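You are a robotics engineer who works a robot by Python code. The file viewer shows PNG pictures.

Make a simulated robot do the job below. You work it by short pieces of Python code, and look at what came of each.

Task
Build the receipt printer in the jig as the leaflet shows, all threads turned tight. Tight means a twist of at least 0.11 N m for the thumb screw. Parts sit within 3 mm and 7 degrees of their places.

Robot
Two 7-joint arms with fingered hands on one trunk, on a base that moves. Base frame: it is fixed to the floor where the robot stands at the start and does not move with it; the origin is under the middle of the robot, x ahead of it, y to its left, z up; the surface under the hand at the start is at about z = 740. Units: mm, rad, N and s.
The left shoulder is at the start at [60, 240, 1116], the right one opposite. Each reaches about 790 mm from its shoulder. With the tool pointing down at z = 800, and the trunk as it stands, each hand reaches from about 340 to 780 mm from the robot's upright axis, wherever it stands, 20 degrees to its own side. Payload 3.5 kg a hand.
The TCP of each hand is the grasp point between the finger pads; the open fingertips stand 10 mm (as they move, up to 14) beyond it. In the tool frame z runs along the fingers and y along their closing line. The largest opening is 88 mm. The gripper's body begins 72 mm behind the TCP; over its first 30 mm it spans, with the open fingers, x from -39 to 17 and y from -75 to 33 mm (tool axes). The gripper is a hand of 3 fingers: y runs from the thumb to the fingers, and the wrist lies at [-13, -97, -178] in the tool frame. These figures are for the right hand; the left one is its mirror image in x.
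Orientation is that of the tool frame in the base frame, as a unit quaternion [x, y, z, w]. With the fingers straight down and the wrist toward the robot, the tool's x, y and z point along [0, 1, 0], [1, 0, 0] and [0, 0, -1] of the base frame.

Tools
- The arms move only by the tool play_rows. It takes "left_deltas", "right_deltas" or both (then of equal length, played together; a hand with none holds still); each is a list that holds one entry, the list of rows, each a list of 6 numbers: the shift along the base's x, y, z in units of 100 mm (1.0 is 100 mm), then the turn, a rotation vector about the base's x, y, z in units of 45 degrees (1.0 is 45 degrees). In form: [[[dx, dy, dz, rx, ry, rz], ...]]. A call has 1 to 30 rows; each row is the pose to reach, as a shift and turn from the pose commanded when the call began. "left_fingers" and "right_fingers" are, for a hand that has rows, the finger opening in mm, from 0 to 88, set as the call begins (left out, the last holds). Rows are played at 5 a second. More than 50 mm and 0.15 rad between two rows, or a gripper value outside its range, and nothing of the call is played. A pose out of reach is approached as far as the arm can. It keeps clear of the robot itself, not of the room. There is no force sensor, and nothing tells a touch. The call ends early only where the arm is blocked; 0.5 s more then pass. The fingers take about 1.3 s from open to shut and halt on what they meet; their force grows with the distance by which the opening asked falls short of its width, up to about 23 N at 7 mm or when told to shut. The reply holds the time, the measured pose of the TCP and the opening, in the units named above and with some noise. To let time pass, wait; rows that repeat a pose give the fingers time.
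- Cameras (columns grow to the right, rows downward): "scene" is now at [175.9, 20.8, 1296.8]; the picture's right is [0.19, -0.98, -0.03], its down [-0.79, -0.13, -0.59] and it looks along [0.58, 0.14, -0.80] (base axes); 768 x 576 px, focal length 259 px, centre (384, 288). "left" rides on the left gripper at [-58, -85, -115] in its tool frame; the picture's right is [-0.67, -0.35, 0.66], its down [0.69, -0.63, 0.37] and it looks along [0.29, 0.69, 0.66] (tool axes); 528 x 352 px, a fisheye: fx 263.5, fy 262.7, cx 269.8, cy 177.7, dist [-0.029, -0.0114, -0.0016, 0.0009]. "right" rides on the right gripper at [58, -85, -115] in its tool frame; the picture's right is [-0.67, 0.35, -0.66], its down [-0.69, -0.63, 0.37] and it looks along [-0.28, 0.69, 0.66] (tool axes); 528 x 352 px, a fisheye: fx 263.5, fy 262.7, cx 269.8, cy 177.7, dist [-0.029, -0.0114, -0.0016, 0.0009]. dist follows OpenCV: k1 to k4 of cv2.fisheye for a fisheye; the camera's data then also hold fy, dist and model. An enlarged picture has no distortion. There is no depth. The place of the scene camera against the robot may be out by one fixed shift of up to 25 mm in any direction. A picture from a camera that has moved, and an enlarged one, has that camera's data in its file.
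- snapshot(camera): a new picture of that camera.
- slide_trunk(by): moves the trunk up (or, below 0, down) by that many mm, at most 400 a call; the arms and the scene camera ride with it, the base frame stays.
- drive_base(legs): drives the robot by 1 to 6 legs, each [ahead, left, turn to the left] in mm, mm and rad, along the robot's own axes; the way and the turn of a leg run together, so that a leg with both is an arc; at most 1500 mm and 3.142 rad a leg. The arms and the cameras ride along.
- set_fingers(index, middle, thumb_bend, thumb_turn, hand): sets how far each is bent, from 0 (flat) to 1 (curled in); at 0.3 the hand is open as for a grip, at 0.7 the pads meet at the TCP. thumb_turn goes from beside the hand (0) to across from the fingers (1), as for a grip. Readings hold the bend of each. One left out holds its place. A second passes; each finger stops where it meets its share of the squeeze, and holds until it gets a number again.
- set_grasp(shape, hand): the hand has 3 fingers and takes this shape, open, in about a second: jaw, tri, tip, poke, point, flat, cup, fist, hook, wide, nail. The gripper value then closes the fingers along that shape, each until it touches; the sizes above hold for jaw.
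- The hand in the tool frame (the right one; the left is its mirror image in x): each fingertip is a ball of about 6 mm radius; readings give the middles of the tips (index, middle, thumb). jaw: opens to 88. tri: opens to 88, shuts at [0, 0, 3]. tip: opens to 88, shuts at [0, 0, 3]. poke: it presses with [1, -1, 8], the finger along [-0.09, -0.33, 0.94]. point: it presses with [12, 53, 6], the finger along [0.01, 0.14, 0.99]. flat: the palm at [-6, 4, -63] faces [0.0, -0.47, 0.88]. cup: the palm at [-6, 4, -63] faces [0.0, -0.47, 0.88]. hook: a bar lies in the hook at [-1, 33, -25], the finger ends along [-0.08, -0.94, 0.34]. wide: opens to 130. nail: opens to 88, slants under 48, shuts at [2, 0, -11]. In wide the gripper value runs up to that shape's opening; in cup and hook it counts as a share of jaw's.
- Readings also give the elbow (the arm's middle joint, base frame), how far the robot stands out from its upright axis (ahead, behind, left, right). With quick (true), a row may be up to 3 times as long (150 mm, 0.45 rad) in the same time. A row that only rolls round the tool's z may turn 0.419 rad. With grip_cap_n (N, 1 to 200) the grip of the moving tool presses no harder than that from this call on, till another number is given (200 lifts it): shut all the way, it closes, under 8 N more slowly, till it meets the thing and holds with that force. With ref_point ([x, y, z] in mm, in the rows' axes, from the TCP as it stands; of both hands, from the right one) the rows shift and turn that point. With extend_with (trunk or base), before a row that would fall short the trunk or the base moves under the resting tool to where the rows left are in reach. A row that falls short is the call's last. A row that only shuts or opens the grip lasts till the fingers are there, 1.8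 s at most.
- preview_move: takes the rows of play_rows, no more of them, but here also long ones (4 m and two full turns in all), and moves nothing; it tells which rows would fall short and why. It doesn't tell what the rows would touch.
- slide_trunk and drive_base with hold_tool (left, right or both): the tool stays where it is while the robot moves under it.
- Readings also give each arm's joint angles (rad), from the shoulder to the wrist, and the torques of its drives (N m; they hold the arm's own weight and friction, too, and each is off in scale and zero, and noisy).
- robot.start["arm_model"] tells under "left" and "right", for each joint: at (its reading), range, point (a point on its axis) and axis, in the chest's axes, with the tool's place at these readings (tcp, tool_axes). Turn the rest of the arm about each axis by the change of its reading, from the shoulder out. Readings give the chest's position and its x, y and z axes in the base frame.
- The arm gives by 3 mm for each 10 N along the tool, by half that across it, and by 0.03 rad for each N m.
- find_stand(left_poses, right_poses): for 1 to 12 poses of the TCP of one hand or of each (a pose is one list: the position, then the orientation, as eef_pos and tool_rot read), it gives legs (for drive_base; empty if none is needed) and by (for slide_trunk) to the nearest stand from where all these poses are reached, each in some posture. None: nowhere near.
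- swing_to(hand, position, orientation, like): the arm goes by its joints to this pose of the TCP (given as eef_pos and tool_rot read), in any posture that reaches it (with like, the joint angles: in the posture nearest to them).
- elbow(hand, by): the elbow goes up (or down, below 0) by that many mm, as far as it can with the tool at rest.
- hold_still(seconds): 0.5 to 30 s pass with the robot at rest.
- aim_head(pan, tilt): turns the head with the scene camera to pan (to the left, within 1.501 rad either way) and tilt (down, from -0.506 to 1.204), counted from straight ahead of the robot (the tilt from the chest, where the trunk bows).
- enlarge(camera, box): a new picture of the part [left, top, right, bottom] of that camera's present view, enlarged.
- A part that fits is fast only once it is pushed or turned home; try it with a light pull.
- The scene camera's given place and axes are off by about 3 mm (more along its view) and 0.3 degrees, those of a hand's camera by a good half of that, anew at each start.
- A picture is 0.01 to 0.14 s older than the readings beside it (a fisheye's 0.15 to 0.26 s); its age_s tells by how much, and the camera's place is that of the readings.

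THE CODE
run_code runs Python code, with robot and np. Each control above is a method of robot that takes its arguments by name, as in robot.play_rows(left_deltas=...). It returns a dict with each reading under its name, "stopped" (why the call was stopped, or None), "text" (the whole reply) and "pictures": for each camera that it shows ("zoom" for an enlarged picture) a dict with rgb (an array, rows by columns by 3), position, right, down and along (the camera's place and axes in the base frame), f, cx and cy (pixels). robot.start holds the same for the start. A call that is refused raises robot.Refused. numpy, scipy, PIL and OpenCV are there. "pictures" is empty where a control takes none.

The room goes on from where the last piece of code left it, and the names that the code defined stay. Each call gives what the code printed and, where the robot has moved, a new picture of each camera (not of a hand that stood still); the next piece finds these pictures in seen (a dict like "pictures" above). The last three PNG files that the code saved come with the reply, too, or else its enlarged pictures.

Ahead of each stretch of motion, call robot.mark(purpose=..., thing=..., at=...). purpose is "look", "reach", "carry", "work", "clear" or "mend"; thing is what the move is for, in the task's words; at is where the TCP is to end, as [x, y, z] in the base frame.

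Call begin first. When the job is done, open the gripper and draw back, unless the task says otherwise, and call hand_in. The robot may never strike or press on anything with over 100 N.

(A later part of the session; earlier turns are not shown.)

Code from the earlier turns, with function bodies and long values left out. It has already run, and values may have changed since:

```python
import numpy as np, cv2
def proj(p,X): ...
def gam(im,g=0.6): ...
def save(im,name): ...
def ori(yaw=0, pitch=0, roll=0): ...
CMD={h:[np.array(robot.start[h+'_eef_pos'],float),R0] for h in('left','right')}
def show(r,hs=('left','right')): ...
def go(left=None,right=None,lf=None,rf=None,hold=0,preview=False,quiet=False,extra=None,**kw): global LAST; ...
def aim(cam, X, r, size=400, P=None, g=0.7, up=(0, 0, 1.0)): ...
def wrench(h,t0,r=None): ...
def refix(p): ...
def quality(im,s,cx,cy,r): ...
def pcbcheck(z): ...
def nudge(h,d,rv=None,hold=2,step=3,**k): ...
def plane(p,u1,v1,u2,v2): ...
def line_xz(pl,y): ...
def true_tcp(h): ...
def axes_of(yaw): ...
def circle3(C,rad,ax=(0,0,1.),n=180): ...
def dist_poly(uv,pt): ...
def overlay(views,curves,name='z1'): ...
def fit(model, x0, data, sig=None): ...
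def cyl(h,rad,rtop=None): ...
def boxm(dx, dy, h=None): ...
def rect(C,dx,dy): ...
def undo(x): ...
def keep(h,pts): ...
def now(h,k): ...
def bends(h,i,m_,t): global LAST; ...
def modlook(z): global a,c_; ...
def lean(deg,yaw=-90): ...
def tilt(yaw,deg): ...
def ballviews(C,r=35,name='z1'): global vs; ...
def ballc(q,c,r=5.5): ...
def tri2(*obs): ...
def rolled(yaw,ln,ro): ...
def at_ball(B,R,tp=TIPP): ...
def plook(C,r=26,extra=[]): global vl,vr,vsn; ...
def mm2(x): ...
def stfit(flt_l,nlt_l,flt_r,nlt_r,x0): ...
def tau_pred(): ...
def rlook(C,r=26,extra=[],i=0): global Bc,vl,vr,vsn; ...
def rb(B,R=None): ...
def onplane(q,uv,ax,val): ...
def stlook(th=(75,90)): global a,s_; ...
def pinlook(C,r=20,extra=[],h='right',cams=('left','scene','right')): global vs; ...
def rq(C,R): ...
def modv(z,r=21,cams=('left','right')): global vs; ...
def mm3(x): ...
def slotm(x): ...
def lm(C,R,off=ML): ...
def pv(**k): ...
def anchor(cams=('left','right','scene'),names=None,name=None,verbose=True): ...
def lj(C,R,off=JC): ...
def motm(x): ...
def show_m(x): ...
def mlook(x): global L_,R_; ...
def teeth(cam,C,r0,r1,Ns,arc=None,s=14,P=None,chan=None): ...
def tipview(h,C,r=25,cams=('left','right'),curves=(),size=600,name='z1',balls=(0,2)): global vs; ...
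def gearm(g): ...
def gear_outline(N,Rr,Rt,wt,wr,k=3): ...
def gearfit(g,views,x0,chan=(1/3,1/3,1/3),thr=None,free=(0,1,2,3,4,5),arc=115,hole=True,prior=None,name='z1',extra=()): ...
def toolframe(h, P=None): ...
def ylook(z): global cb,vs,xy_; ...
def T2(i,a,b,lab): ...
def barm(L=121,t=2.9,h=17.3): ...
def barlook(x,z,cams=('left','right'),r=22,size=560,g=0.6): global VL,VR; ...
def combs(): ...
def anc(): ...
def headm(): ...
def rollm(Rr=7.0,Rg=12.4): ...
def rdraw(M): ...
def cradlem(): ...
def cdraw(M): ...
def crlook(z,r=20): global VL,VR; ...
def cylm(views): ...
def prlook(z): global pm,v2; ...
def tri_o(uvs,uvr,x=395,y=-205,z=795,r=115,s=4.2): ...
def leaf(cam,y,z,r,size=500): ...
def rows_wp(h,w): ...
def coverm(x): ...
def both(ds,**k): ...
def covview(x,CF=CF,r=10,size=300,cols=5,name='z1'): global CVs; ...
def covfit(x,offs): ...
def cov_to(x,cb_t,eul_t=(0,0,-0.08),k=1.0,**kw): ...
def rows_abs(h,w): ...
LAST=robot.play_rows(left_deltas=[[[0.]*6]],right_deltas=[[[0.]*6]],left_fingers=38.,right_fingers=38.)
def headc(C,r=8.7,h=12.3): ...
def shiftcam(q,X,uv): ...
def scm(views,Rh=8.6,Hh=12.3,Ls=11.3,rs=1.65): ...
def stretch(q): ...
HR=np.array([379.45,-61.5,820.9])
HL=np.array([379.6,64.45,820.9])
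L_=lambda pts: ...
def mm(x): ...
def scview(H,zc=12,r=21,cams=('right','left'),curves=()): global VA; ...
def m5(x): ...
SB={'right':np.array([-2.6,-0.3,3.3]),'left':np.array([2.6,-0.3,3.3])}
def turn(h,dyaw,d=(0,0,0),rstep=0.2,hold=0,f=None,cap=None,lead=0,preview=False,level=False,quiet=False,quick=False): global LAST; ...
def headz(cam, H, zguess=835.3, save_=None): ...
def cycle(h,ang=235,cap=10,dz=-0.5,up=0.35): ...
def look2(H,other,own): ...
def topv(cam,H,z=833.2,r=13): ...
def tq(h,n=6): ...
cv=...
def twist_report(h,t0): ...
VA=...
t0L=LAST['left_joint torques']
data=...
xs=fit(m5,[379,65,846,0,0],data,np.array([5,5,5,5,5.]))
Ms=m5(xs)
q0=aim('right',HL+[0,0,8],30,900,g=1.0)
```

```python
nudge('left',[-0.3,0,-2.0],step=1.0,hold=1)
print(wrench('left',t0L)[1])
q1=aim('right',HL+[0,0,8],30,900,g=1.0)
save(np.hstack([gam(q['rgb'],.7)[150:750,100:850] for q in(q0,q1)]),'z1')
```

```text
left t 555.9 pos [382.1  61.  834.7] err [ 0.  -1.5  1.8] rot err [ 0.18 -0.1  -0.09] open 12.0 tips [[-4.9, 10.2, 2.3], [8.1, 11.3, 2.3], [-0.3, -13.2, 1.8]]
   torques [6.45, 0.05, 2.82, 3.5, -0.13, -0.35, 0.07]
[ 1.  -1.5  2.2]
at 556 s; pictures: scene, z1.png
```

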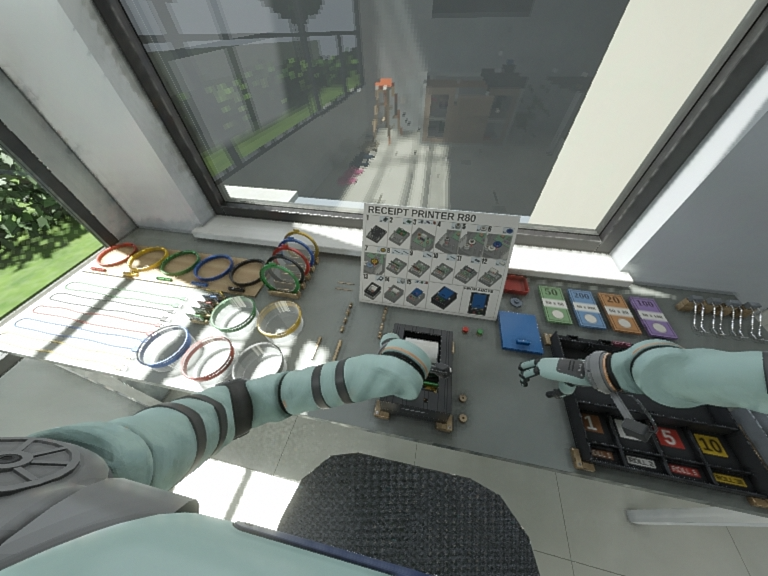

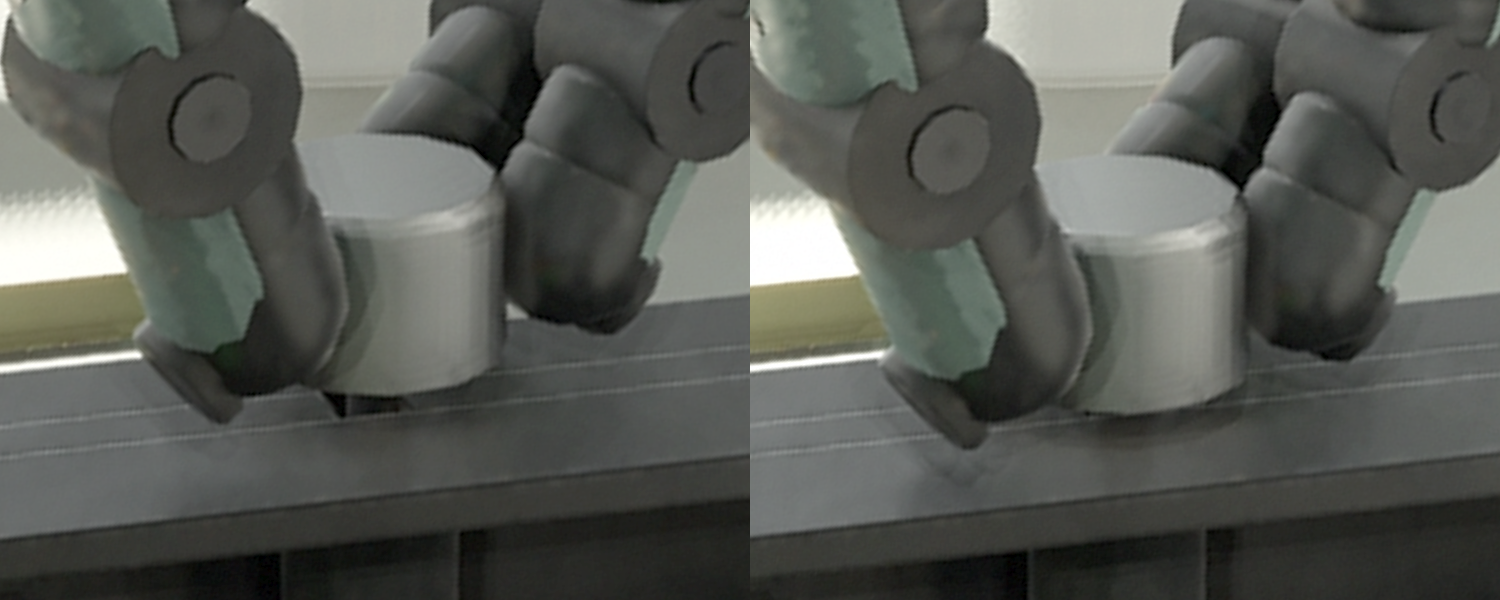

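```python
robot.mark(purpose='work',thing='thumb screw',at=[379,67,834])
turn('left',-230,(-0.6,-0.2,0.3),rstep=0.24,hold=1,f=0,cap=10)
q2=aim('right',HL+[0,0,8],30,900,g=1.0)
save(np.hstack([gam(q['rgb'],.7)[150:750,100:850] for q in(q1,q2)]),'z1')
```

```text
left t 560.0 pos [381.7  68.2 834. ] err [0.7 1.2 0.8] rot err [-0.06  0.2   0.25] open 10.8 tips [[-4.5, 8.0, 2.7], [8.1, 11.3, 2.3], [-2.1, -11.6, 2.0]]
  joints [1.415, 0.372, -1.674, 1.271, 2.573, -1.967, -1.806] torques [12.8, 1.42, 5.09, 1.44, 0.9, 0.14, 0.03]
at 560 s; pictures: scene, left, z1.png
```

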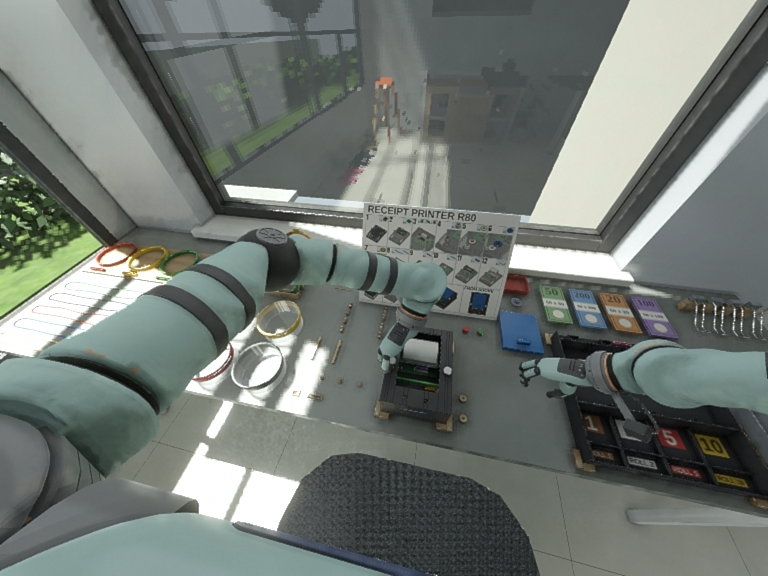

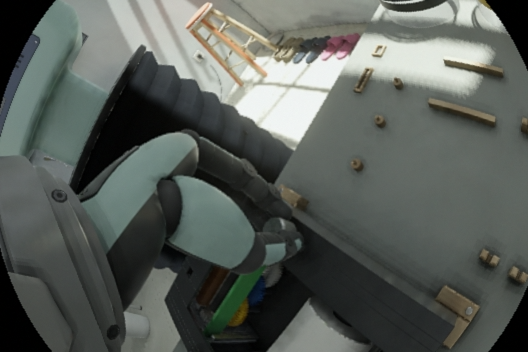

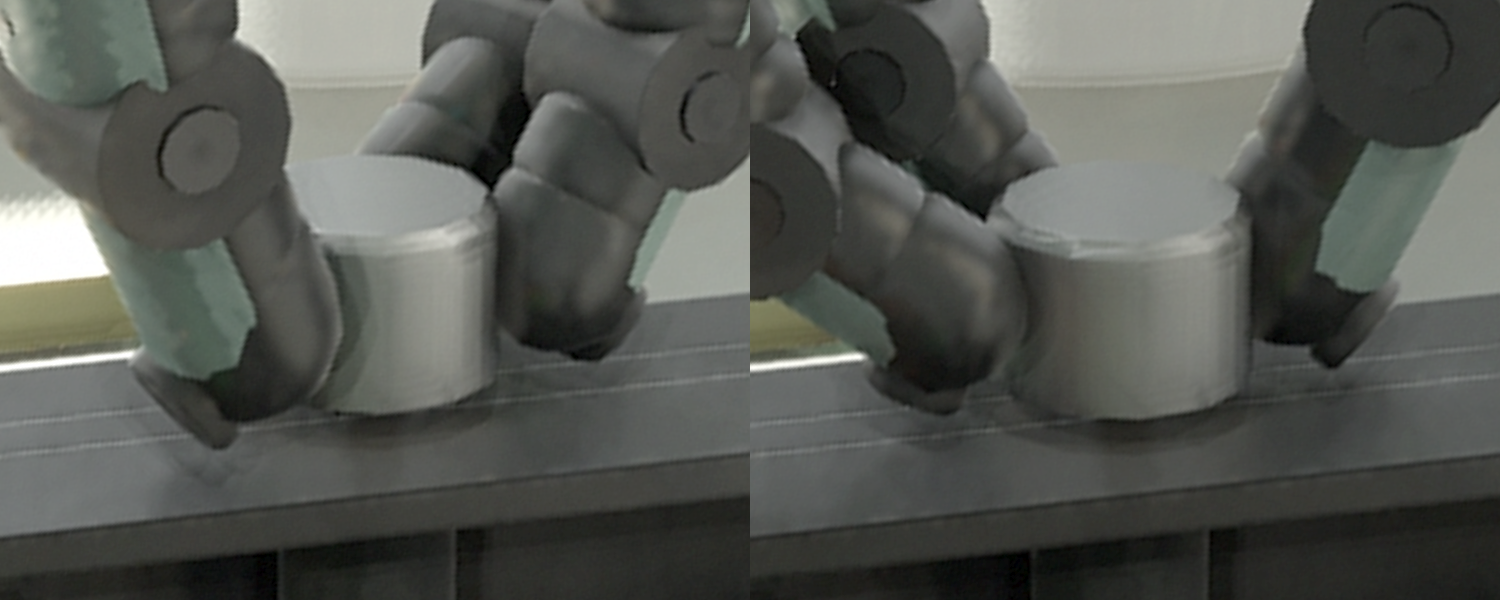

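```python
def headz2(cam,H):
    q=aim(cam,H+[0,0,8],48,1200,g=1.0); g=q['rgb'].astype(float).mean(2)
    from scipy.ndimage import gaussian_filter, map_coordinates
    gs=gaussian_filter(g,1.2); off=[]; ds=np.arange(-22,22.1,0.5)
    for dx in(-38,38):
        for dy in(-2.5,2.5):
            P_=proj(q,np.array([H+[dx+t,dy,0] for t in np.linspace(-5,5,30)]))
            off.append(np.array([map_coordinates(gs,[P_[:,1]+d,P_[:,0]],order=1).mean() for d in ds]))
    tot=sum(p-gaussian_filter(p,8) for p in off); d0=ds[np.argmax(tot)]
    v=q['position']-H; v[2]=0; v/=np.linalg.norm(v); w=np.cross([0,0,1.],v); out=[]
    for sgn,rad,dz,lo,hi in((1,8.6,12.1,832,839),(-1,7.55,0,832,839)):
        th=np.radians(np.linspace(-15,15,21)); ring=sgn*rad*(np.cos(th)[:,None]*v+np.sin(th)[:,None]*w)
        zz=np.arange(lo,hi,0.05); pr=[]
        for z in zz:
            P_=proj(q,np.r_[H[:2],z-dz]+ring); pr.append(map_coordinates(gs,[P_[:,1]+d0,P_[:,0]],order=1).mean())
        gr=np.abs(np.gradient(np.array(pr))); out.append(zz[np.argmax(gr)])
    print('seam offset px %.1f  head top from lower edge %.2f  from upper edge %.2f'%(d0,out[0],out[1])); return q
turn('left',230,(0,0,0.2),rstep=0.33,lead=1,hold=1,f=30,quiet=True)
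qs=[headz2('right',HL)]
for i in range(3):
    cycle('left',230,dz=-0.4,up=0.25); qs.append(headz2('right',HL))
show(LAST,['left']); print(LAST['left_joint angles'])
save(np.hstack([gam(q['rgb'],.7)[380:800,410:800] for q in qs]),'z1')
```

```text
seam offset px -8.5  head top from lower edge 835.30  from upper edge 835.40
  end of stroke: open 9.7 tips [[-4.2, 9.6, 3.6], [10.1, 10.6, 3.9], [-0.9, -12.1, 2.9]] err [ 0.6 -0.8  0.6] tq [12.89, 1.64, 4.78, 0.89, 0.73, -0.2, 0.06]
seam offset px -5.5  head top from lower edge 834.90  from upper edge 834.95
  end of stroke: open 11.5 tips [[-5.2, 8.3, 3.7], [9.1, 11.1, 2.7], [-1.3, -12.7, 1.1]] err [ 0.2  1.3 -0. ] tq [12.92, -0.15, 5.23, 1.29, 1.13, 0.49, -0.03]
seam offset px -7.0  head top from lower edge 834.60  from upper edge 834.55
  end of stroke: open 10.7 tips [[-4.7, 10.1, 3.0], [10.4, 11.3, 3.0], [-2.0, -12.4, 2.4]] err [-0.   1.3 -1. ] tq [13.67, 1.0, 5.29, 1.11, 0.79, 0.24, -0.03]
seam offset px -7.0  head top from lower edge 834.80  from upper edge 834.20
left t 593.8 pos [381.3  63.  833.8] err [-0.2  0.7  0.9] rot err [0.05 0.12 0.01] open 29.6 tips [[-4.8, 20.8, 3.3], [9.2, 20.3, 3.1], [-0.3, -21.0, 3.4]]
[0.513, 0.314, -0.977, 1.988, 0.799, -2.449, 2.421]
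at 594 s; pictures: scene, left, z1.png
```

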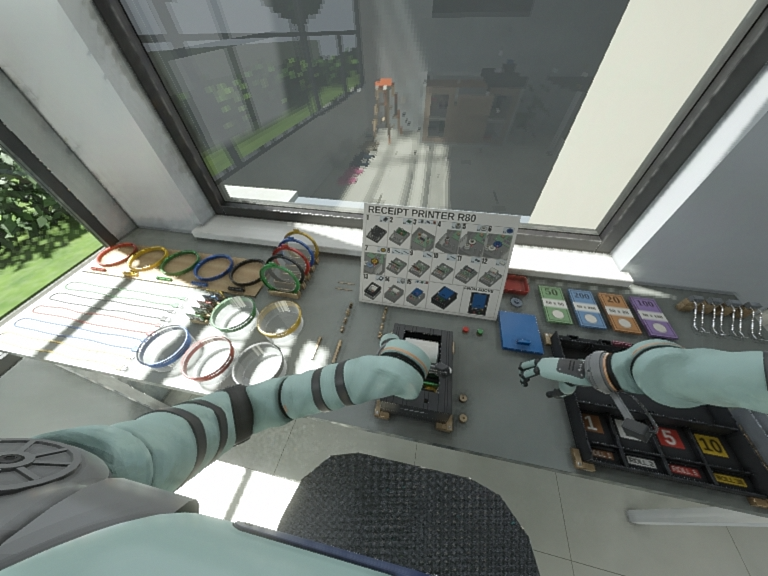

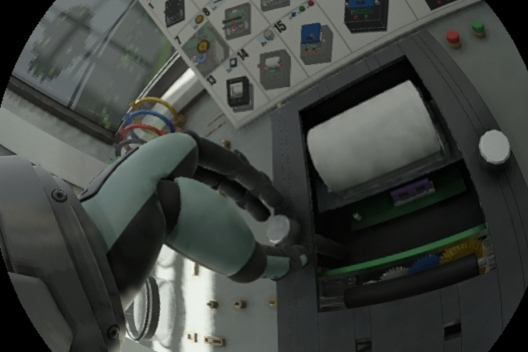

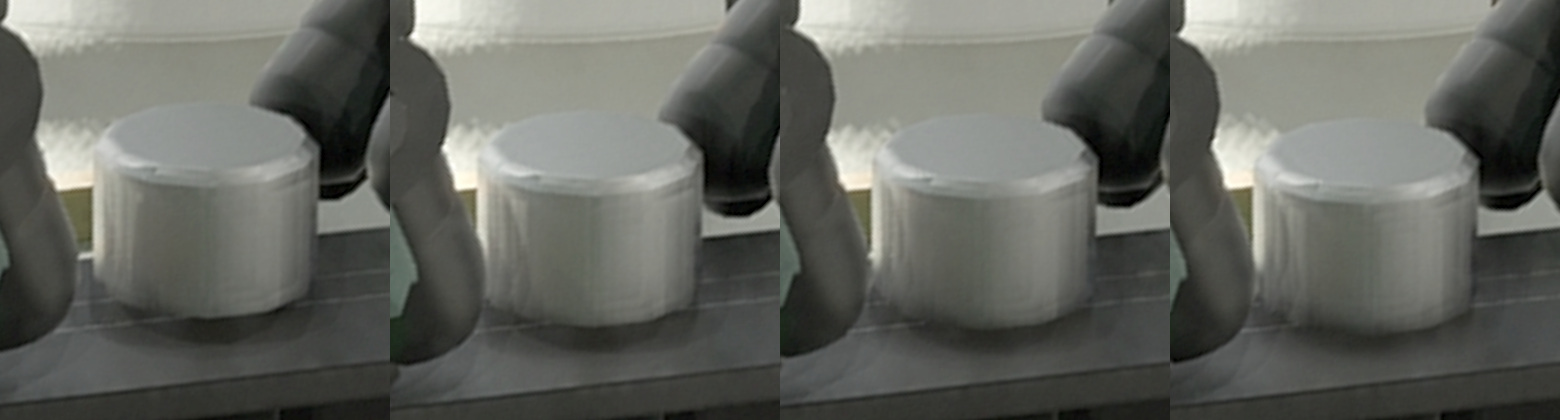

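```python
cycle('left',230,dz=-0.4,up=0.25); qs=[headz2('right',HL)]
turn('left',-230,(0,0,-0.3),rstep=0.28,lead=1,f=0,cap=10,quiet=True); e=LAST
print('  end of stroke: tips',e['left_fingertips'],'err',(np.array(e['left_eef_pos'])-CMD['left'][0]).round(1),'tq',e['left_joint torques'])
turn('left',150,(0,0,0.2),rstep=0.33,lead=1,hold=1,f=30)
qs.append(headz2('right',HL))
qr=aim('right',HR+[0,0,8],48,1200,g=1.0)
save(np.hstack([gam(q['rgb'],.7)[380:800,380:830] for q in qs+[qr]]),'z1')
```

```text
end of stroke: open 10.5 tips [[-4.6, 8.7, 3.4], [9.3, 10.7, 4.0], [-0.8, -12.6, 2.9]] err [-0.  -0.1 -0.2] tq [13.39, 3.12, 4.31, 0.96, 0.18, -0.05, 0.04]
seam offset px -9.5  head top from lower edge 835.05  from upper edge 833.75
  end of stroke: tips [[-5.5, 8.8, 3.0], [10.1, 10.1, 5.0], [-0.2, -12.5, 1.4]] err [0.1 0.7 1.3] tq [12.56, 1.59, 5.23, 0.98, 0.58, 0.02, 0.03]
left t 612.0 pos [377.2  62.7 832.6] err [-1.  -0.2 -0.1] rot err [-0.04 -0.04  0.06] open 30.3 tips [[-4.9, 20.3, 2.6], [9.0, 21.1, 3.4], [0.0, -22.2, 3.4]]
  joints [1.052, 0.906, -1.501, 2.063, 0.796, -0.829, 0.993] torques [9.62, 4.17, 5.1, 2.71, -0.21, -0.01, 0.03]
seam offset px -2.5  head top from lower edge 833.35  from upper edge 833.40
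at 612 s; pictures: scene, left, z1.png
```

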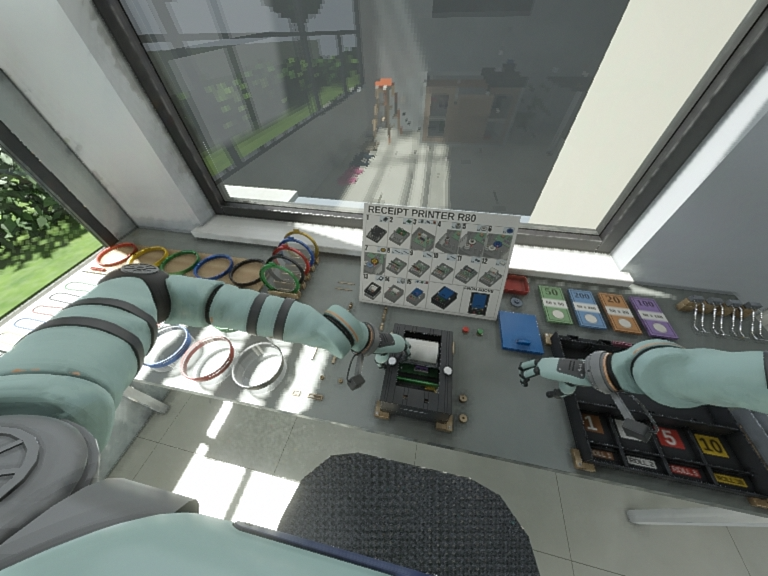

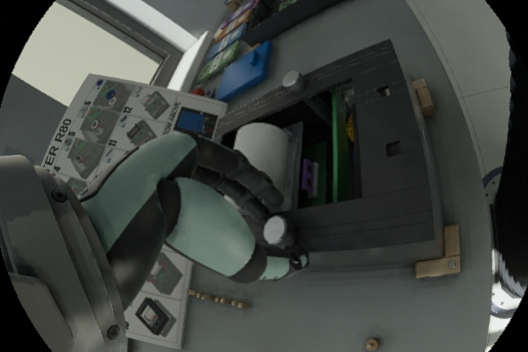

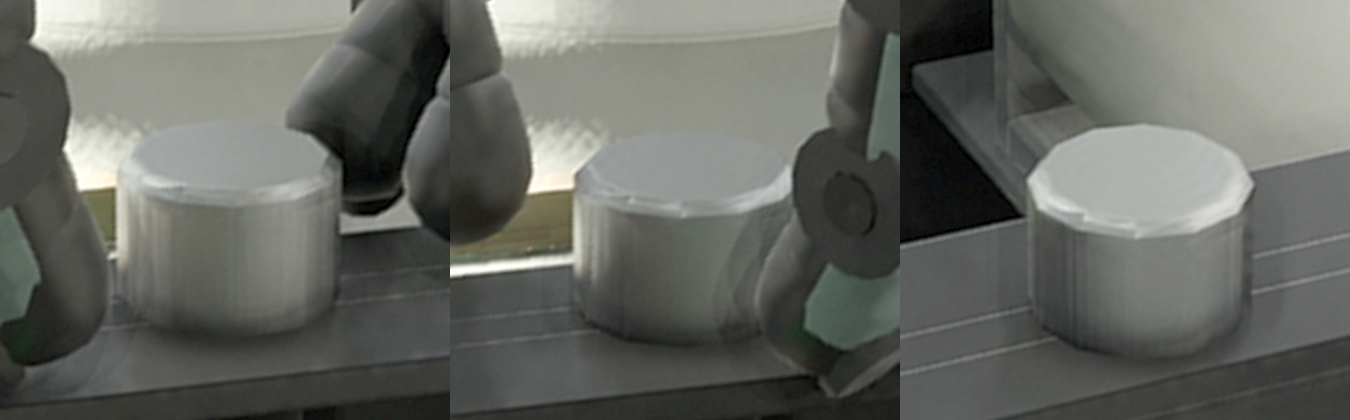

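```python
headz2('right',HR)
pS=np.array([309,-48,836.]); RS=ori(50)
w=dict(right=[(np.array([322,-90,858.]),ori(54)),(pS,RS)])
if pv(**w,step=35):
    robot.mark(purpose='reach',thing='cover',at=[309,-48,828])
    go(**w,step=35,blend=12,hold=1,rf=16); t0R=LAST['right_joint torques']
    anchor(cams=('right',),names=['nailBR','nailFL','nailFR','nailBL'])
    tipview('right',[309,-48,826],35,('left','right'),cv,600,'z1',(0,1,2))
```

```text
seam offset px -0.5  head top from lower edge 835.30  from upper edge 833.30
every row is in reach
right t 614.7 pos [309.3 -47.4 833.9] err [ 0.3  0.6 -2.1] rot err [-0.11  0.04  0.23] open 14.5 tips [[5.4, 13.7, 3.2], [-8.7, 14.0, 2.4], [-0.3, -14.7, 2.7]]
right anchors []
true tcp [309.3 -47.4 833.9] tips [[313.9, -33.4, 830.7], [324.9, -42.2, 831.5], [300.1, -58.9, 831.2]]
at 615 s; pictures: scene, right, z1.png
```

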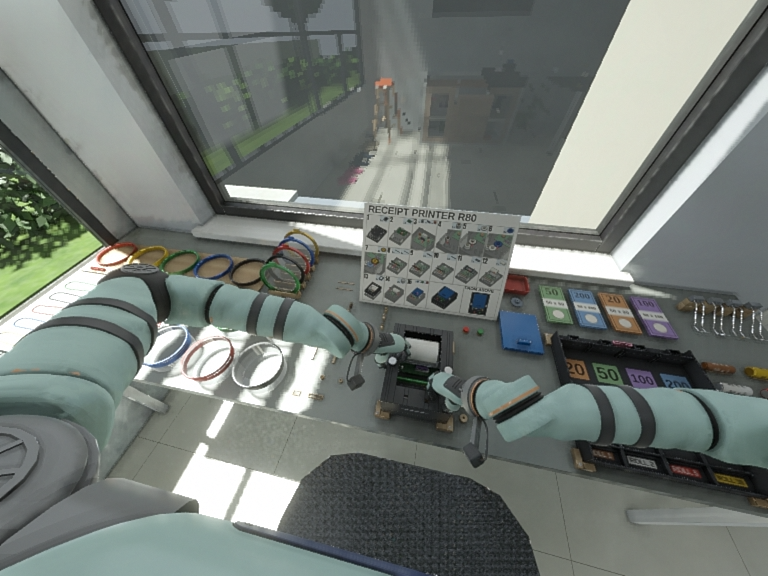

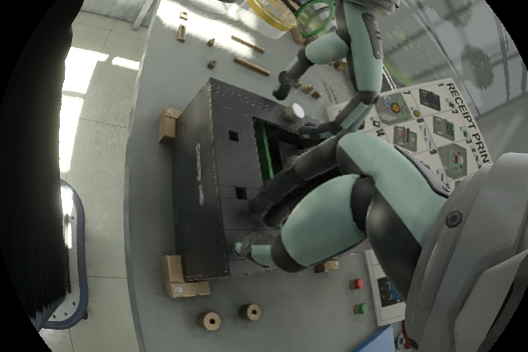

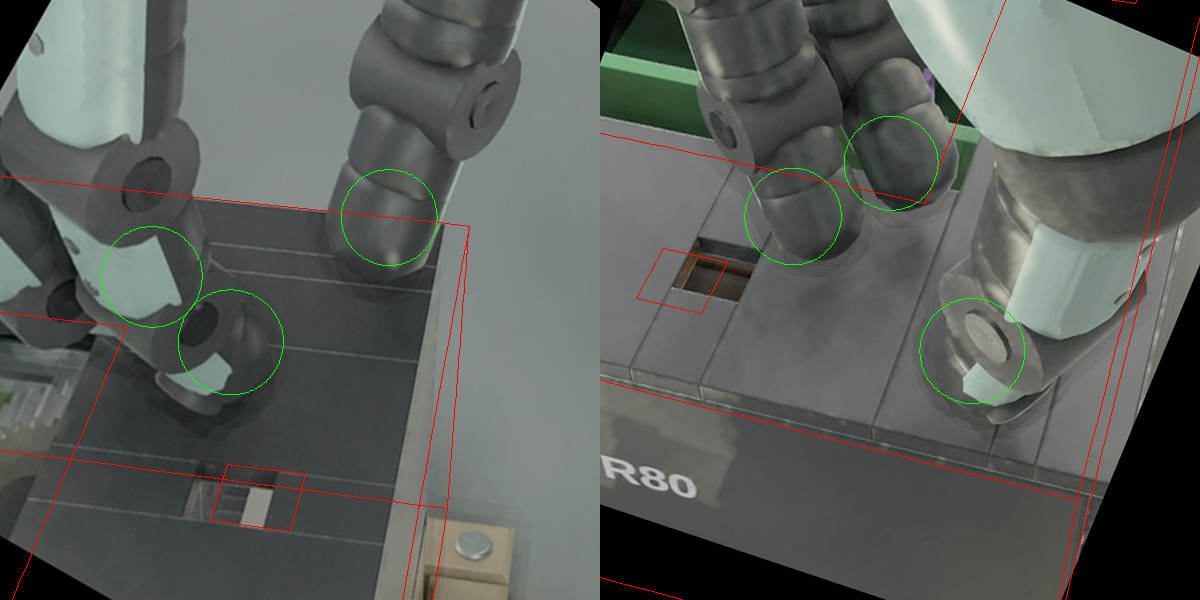

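```python
robot.mark(purpose='work',thing='thumb screw',at=[381,66,833])
t0L=LAST['left_joint torques']
nudge('right',[0,0,-8],step=3,hold=0); print('right load',wrench('right',t0R)[1])
imsT=[topv('left',HL)]
def skew(h):
    T=np.array(LAST[h+'_fingertips']); e=CMD[h][1].inv().apply(np.array(LAST[h+'_eef_pos'])-CMD[h][0]); print('  tips',T.tolist(),'err tool',e.round(1)); return T,e
turn('left',-40,(0,0,0),rstep=0.18,lead=1,hold=1,f=0,cap=12,quiet=True); skew('left'); imsT.append(topv('left',HL))
save(np.hstack(imsT+[stretch(aim('right',HL+[0,0,8],19,390))['rgb']]),'z1')
anchor(cams=('scene',),names=['nailBR','nailFL','nailFR','nailBL']); overlay([aim('scene',[391,0,800],135,800,g=0.6)],cv,'z2')
```

```text
right t 615.6 pos [308.6 -46.5 831.8] err [-0.4  1.5  3.8] rot err [0.15 0.07 0.23] open 14.9 tips [[5.4, 13.7, 3.2], [-8.7, 14.0, 2.4], [-0.3, -14.7, 2.7]]
   torques [6.57, 3.1, 2.01, 0.71, 0.26, 0.09, -0.25]
right load [-0.  -1.1 10.4]
  tips [[-4.8, 10.1, 2.9], [10.3, 12.6, 3.0], [-2.0, -10.1, 1.9]] err tool [-1.7 -0.9  0.2]
scene anchors ['nailFL', 'nailFR'] corr [-0.03  0.08  0.07] [-0.1  0.   0.3] res [0.01 0.01]
at 618 s; pictures: scene, right, left, z1.png, z2.png
```

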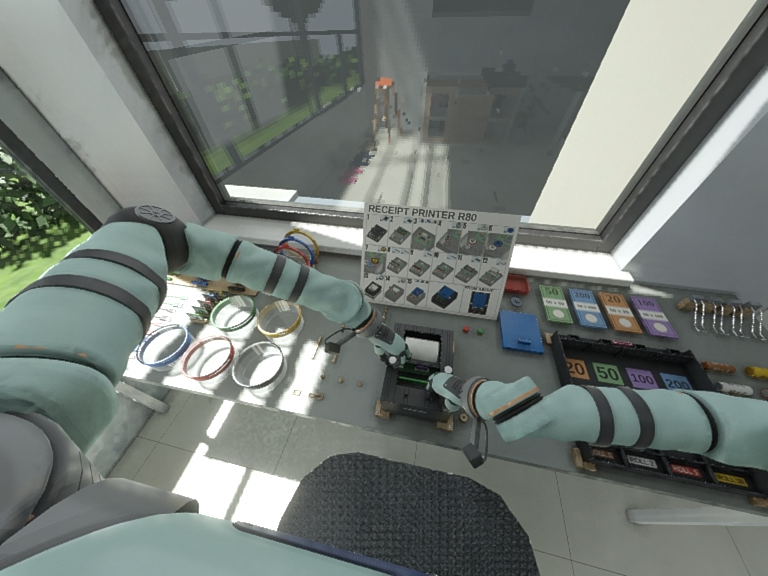

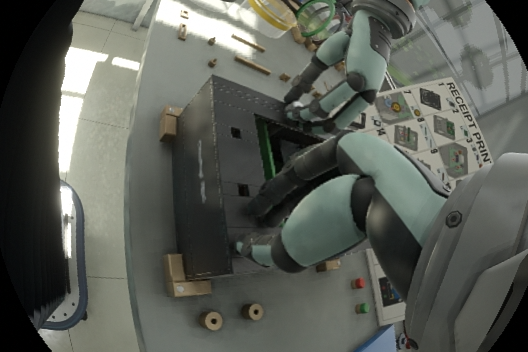

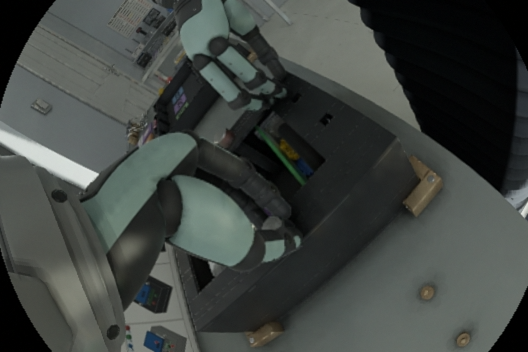

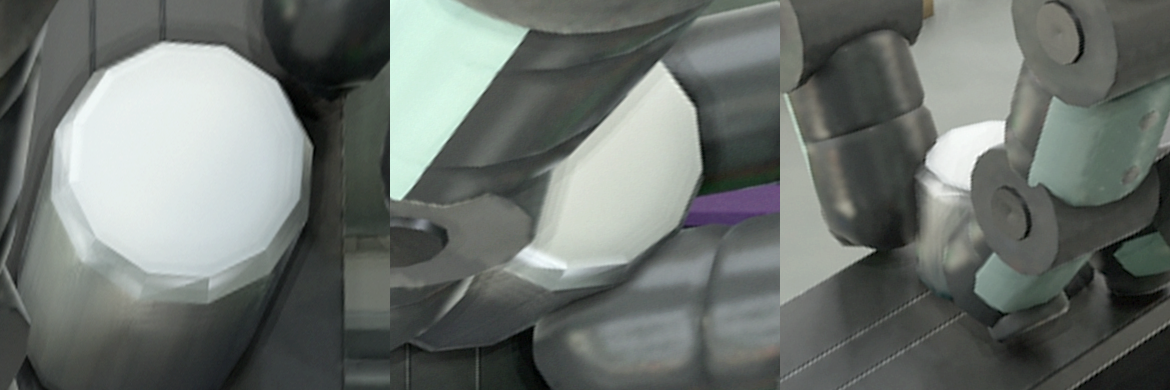

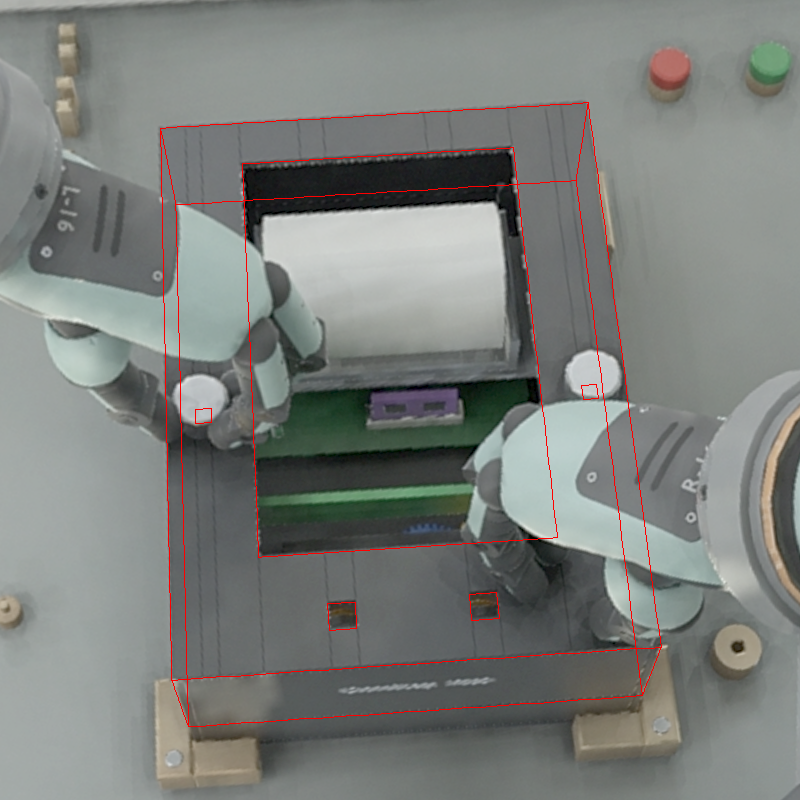

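```python
for i in range(2):
    turn('left',-40,(0,0,0),rstep=0.18,hold=1,quiet=True); T,e=skew('left'); imsT.append(topv('left',HL)); print(LAST['left_joint torques'])
    if e[0]>1.5 or T[2,0]<-3.2: break
save(np.hstack(imsT[-3:]+[stretch(aim('right',HL+[0,0,8],19,390))['rgb']]),'z1')
print('yaw',np.degrees((CMD['left'][1]*ori(0).inv()).as_rotvec()))
```

```text
tips [[-5.3, 9.1, 2.1], [10.2, 13.6, 3.1], [-0.7, -10.0, 1.8]] err tool [-1.8 -2.2  0.4]
[14.34, 2.15, 7.38, 1.03, 0.65, 0.67, -0.01]
  tips [[-5.3, 9.1, 2.1], [8.8, 12.3, 2.5], [-0.3, -10.4, 3.6]] err tool [-0.9  0.4  0.4]
[14.66, -0.19, 6.83, 1.91, 1.48, 0.59, -0.02]
yaw [  -1.55346282    0.64346537 -174.99215235]
at 621 s; pictures: scene, left, z1.png
```

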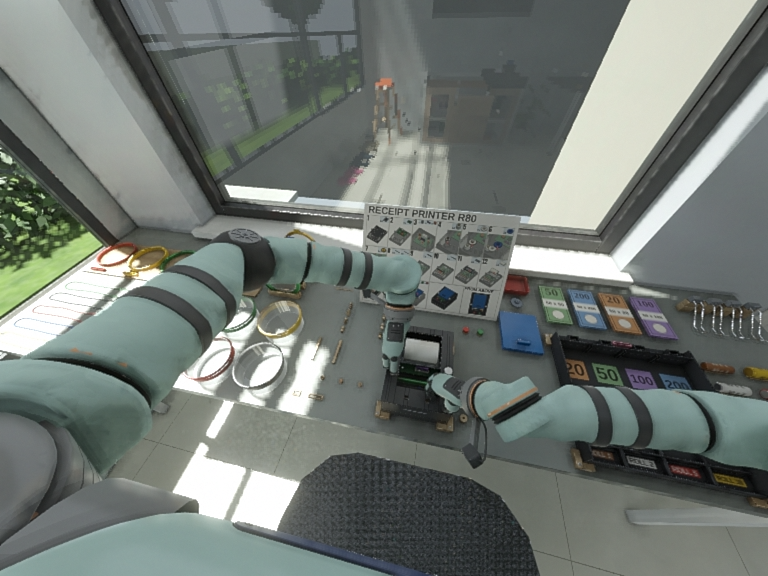

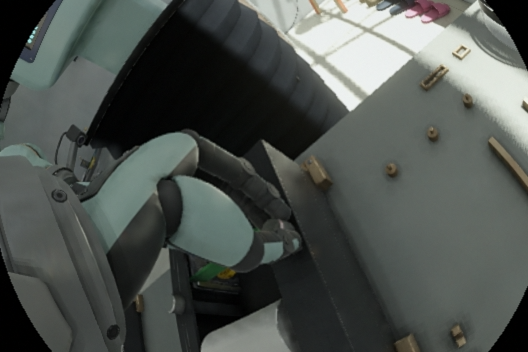

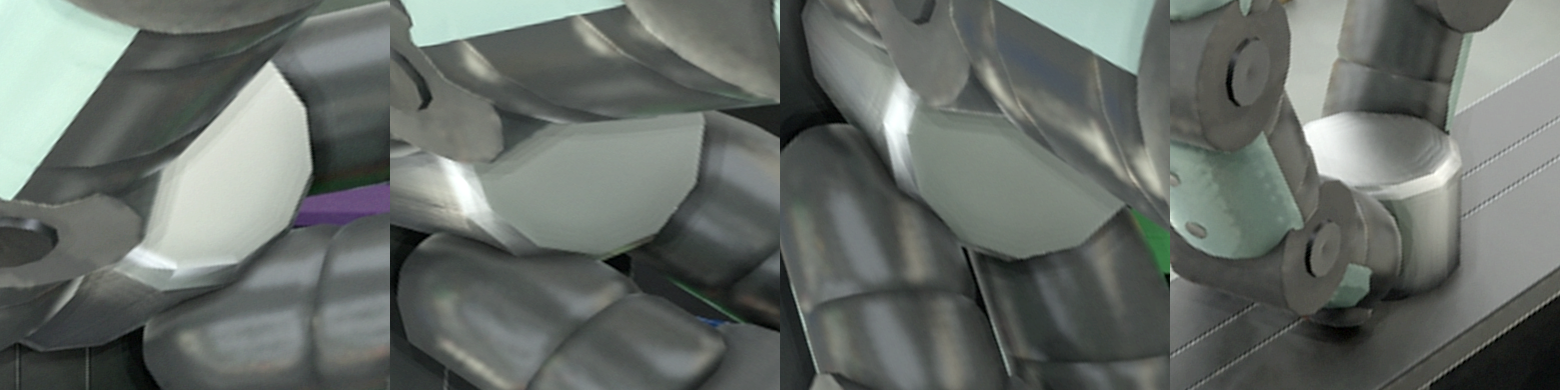

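```python
turn('left',-32,(0,0,0),rstep=0.15,hold=1,quiet=True); T,e=skew('left'); imsT.append(topv('left',HL)); print(LAST['left_joint torques'],LAST['left_joint angles'])
save(np.hstack(imsT[-3:]+[stretch(aim('right',HL+[0,0,8],19,390))['rgb']]),'z1')
```

```text
tips [[-4.8, 7.7, 1.6], [8.8, 12.3, 2.5], [-0.1, -10.8, 2.6]] err tool [-1.5 -1.   0.9]
[12.7, 0.24, 5.05, 1.46, 1.23, 0.22, -0.12] [1.407, 0.361, -1.665, 1.264, 2.552, -1.986, -1.819]
at 623 s; pictures: scene, left, z1.png
```

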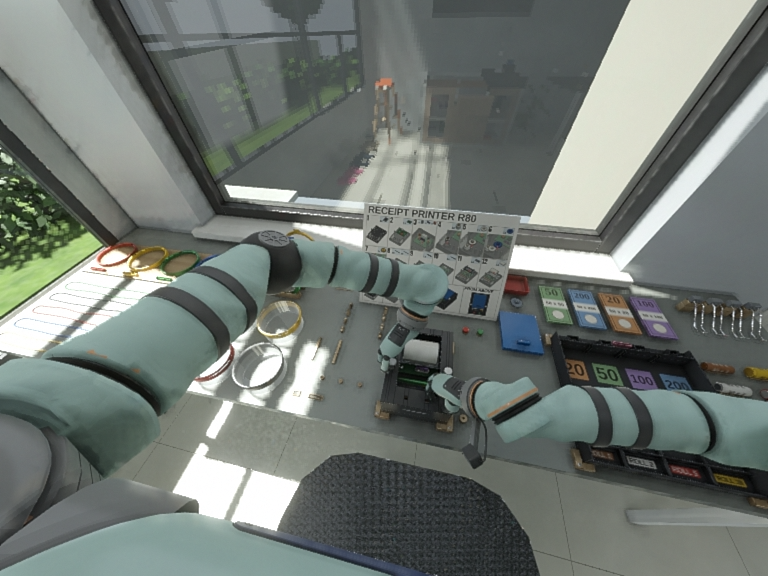

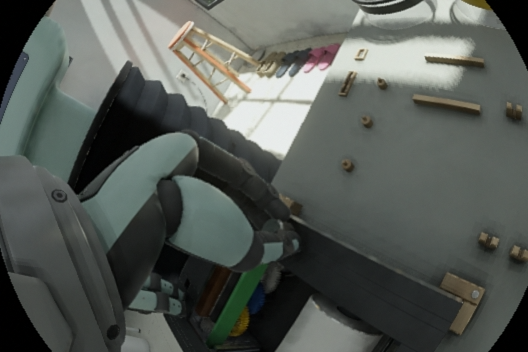

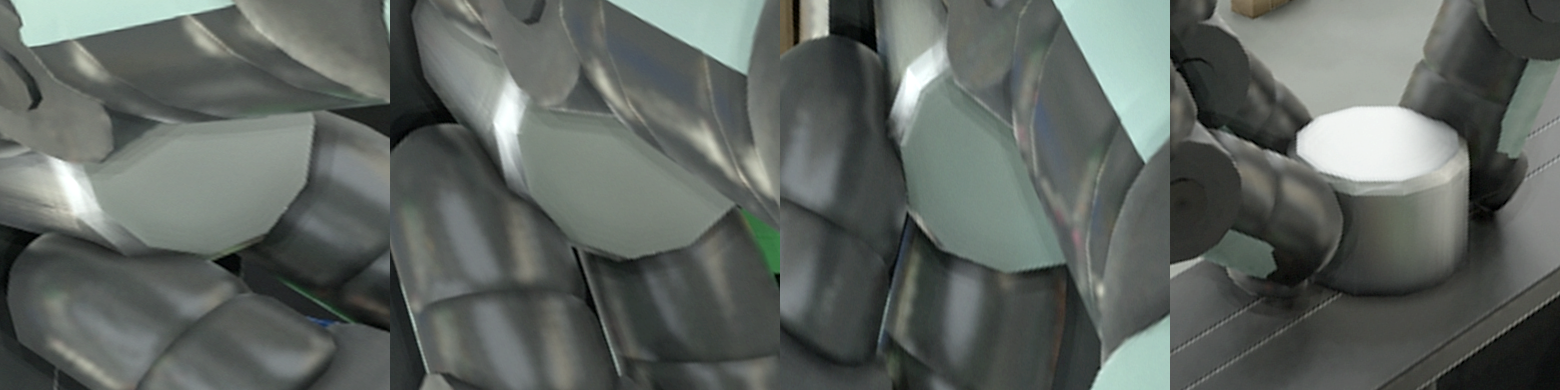

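```python
turn('left',82,(0,0,0),rstep=0.3,lead=1,hold=2,f=30)
t0L=LAST['left_joint torques']
anchor(cams=('left',),names=['nailBR','nailFL','nailFR','nailBL'])
tipview('left',HL+[0,0,8],30,('left','right'),cv+headc(HL+[0.4,0,12.3]),600,'z2',(0,1,2))
imsT=[topv('left',HL)]; save(imsT[0],'z1')
```

```text
left t 626.4 pos [377.5  66.6 831.7] err [-0.4  0.8 -1. ] rot err [0.03 0.05 0.09] open 30.6 tips [[-5.4, 21.2, 4.7], [9.2, 20.9, 1.9], [0.3, -21.6, 2.4]]
  joints [1.269, 0.752, -1.6, 1.6, 2.358, -1.026, -1.155] torques [12.6, 3.95, 5.22, 1.12, 0.29, -0.04, 0.03]
left anchors []
true tcp [377.5  66.6 831.7] tips [[360.9, 52.3, 827.4], [373.1, 44.2, 830.1], [390.1, 84.1, 828.9]]
at 626 s; pictures: scene, left, z2.png, z1.png
```

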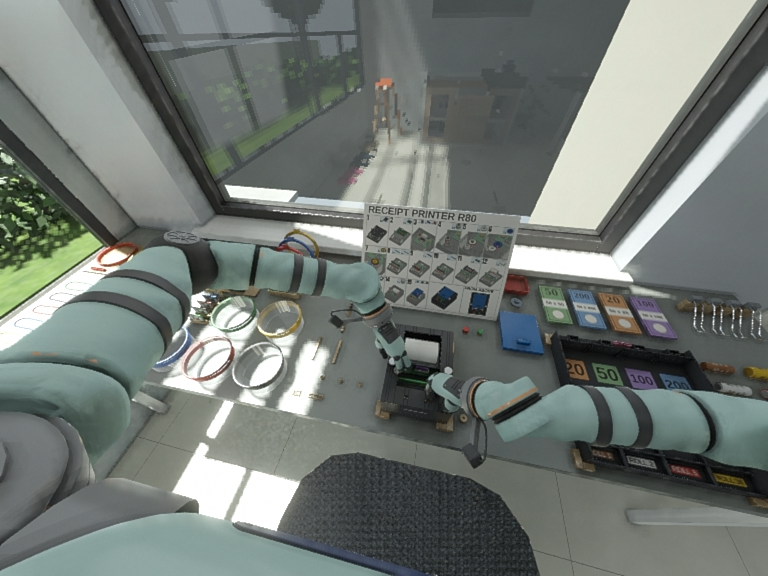

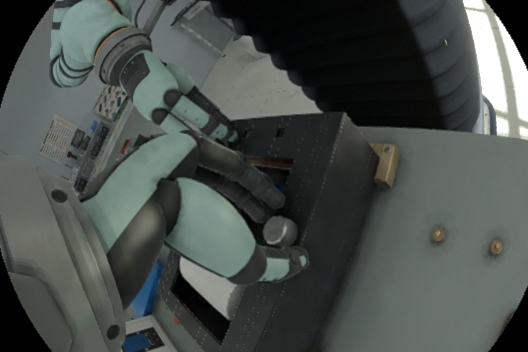

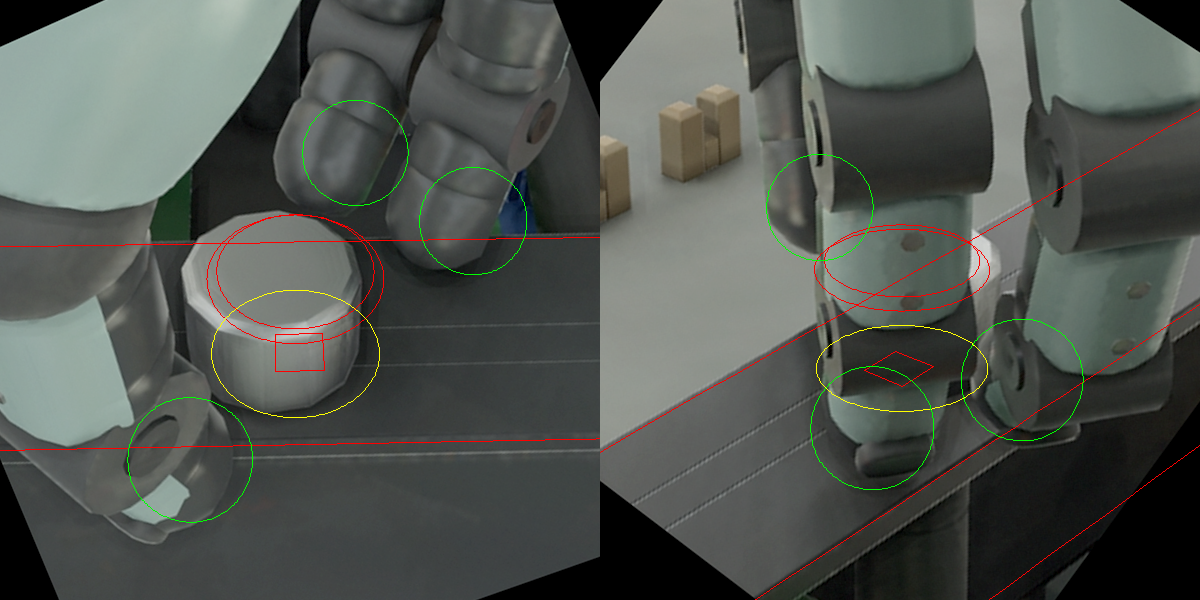

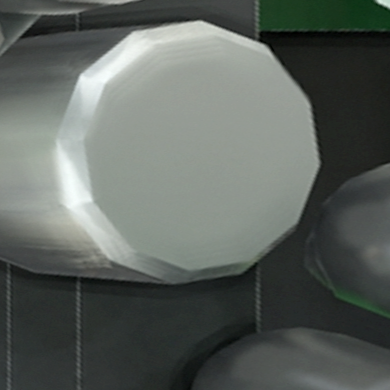

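```python
turn('left',-25,(0,0,-0.3),rstep=0.15,lead=1,hold=1,f=0,cap=16,quiet=True); T,e=skew('left'); imsT.append(topv('left',HL)); twist_report('left',t0L)
save(np.hstack(imsT[-3:]+[stretch(aim('right',HL+[0,0,8],19,390))['rgb']]),'z1')
```

```text
tips [[-4.9, 9.1, 3.3], [9.5, 11.7, 3.2], [-0.8, -12.2, 1.9]] err tool [-0.   0.2  0.9]
  F base [ 0.   0.7 -2.2] F tool [-0.6 -0.4  2.2] w [-1.05  1.74 -1.63 -0.22 -0.26  0.13] tips [[-4.9, 9.1, 3.3], [9.5, 11.7, 3.2], [-0.8, -12.2, 1.9]] err tool [-0.   0.2  0.9]
at 629 s; pictures: scene, left, z1.png
```

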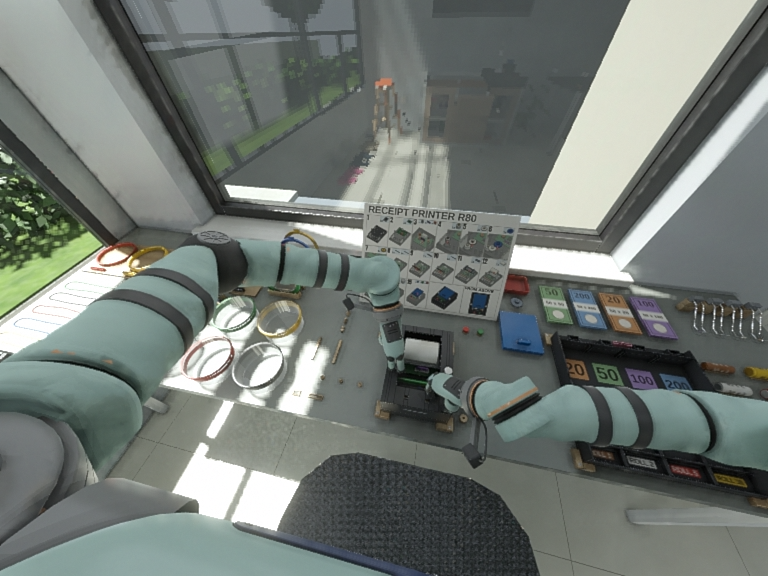

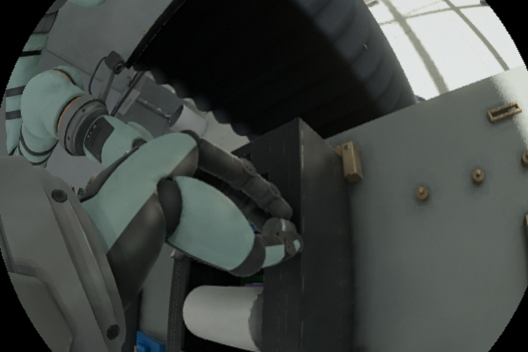

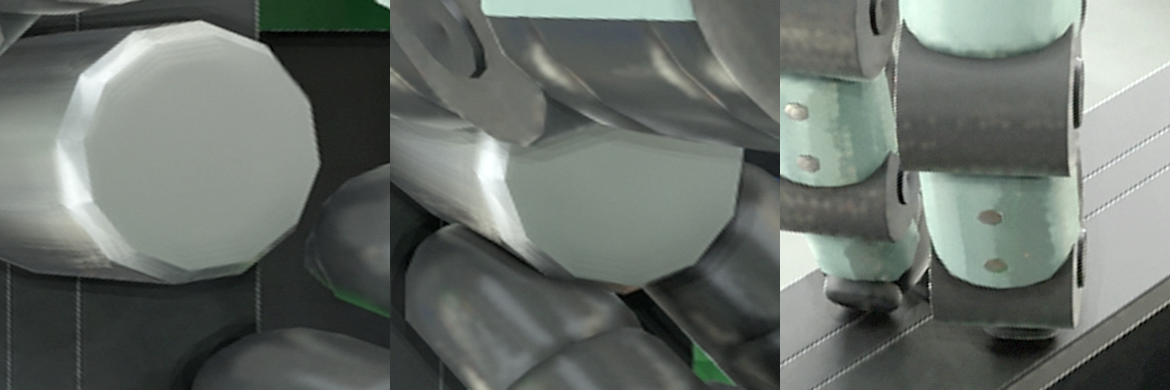

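```python
turn('left',-20,(0,0,0),rstep=0.12,hold=1,quiet=True); imsT.append(topv('left',HL)); twist_report('left',t0L)
save(np.hstack(imsT[-3:]+[stretch(aim('right',HL+[0,0,8],19,390))['rgb']]),'z1')
```

```text
F base [-0.4  2.   0.6] F tool [-2.   0.1 -0.6] w [-8.42  8.32  4.89 -1.23 -2.01  0.73] tips [[-5.5, 7.3, 3.2], [10.1, 12.4, 3.2], [-0.8, -12.2, 1.9]] err tool [-0.4  0.   0.5]
at 631 s; pictures: scene, left, z1.png
```

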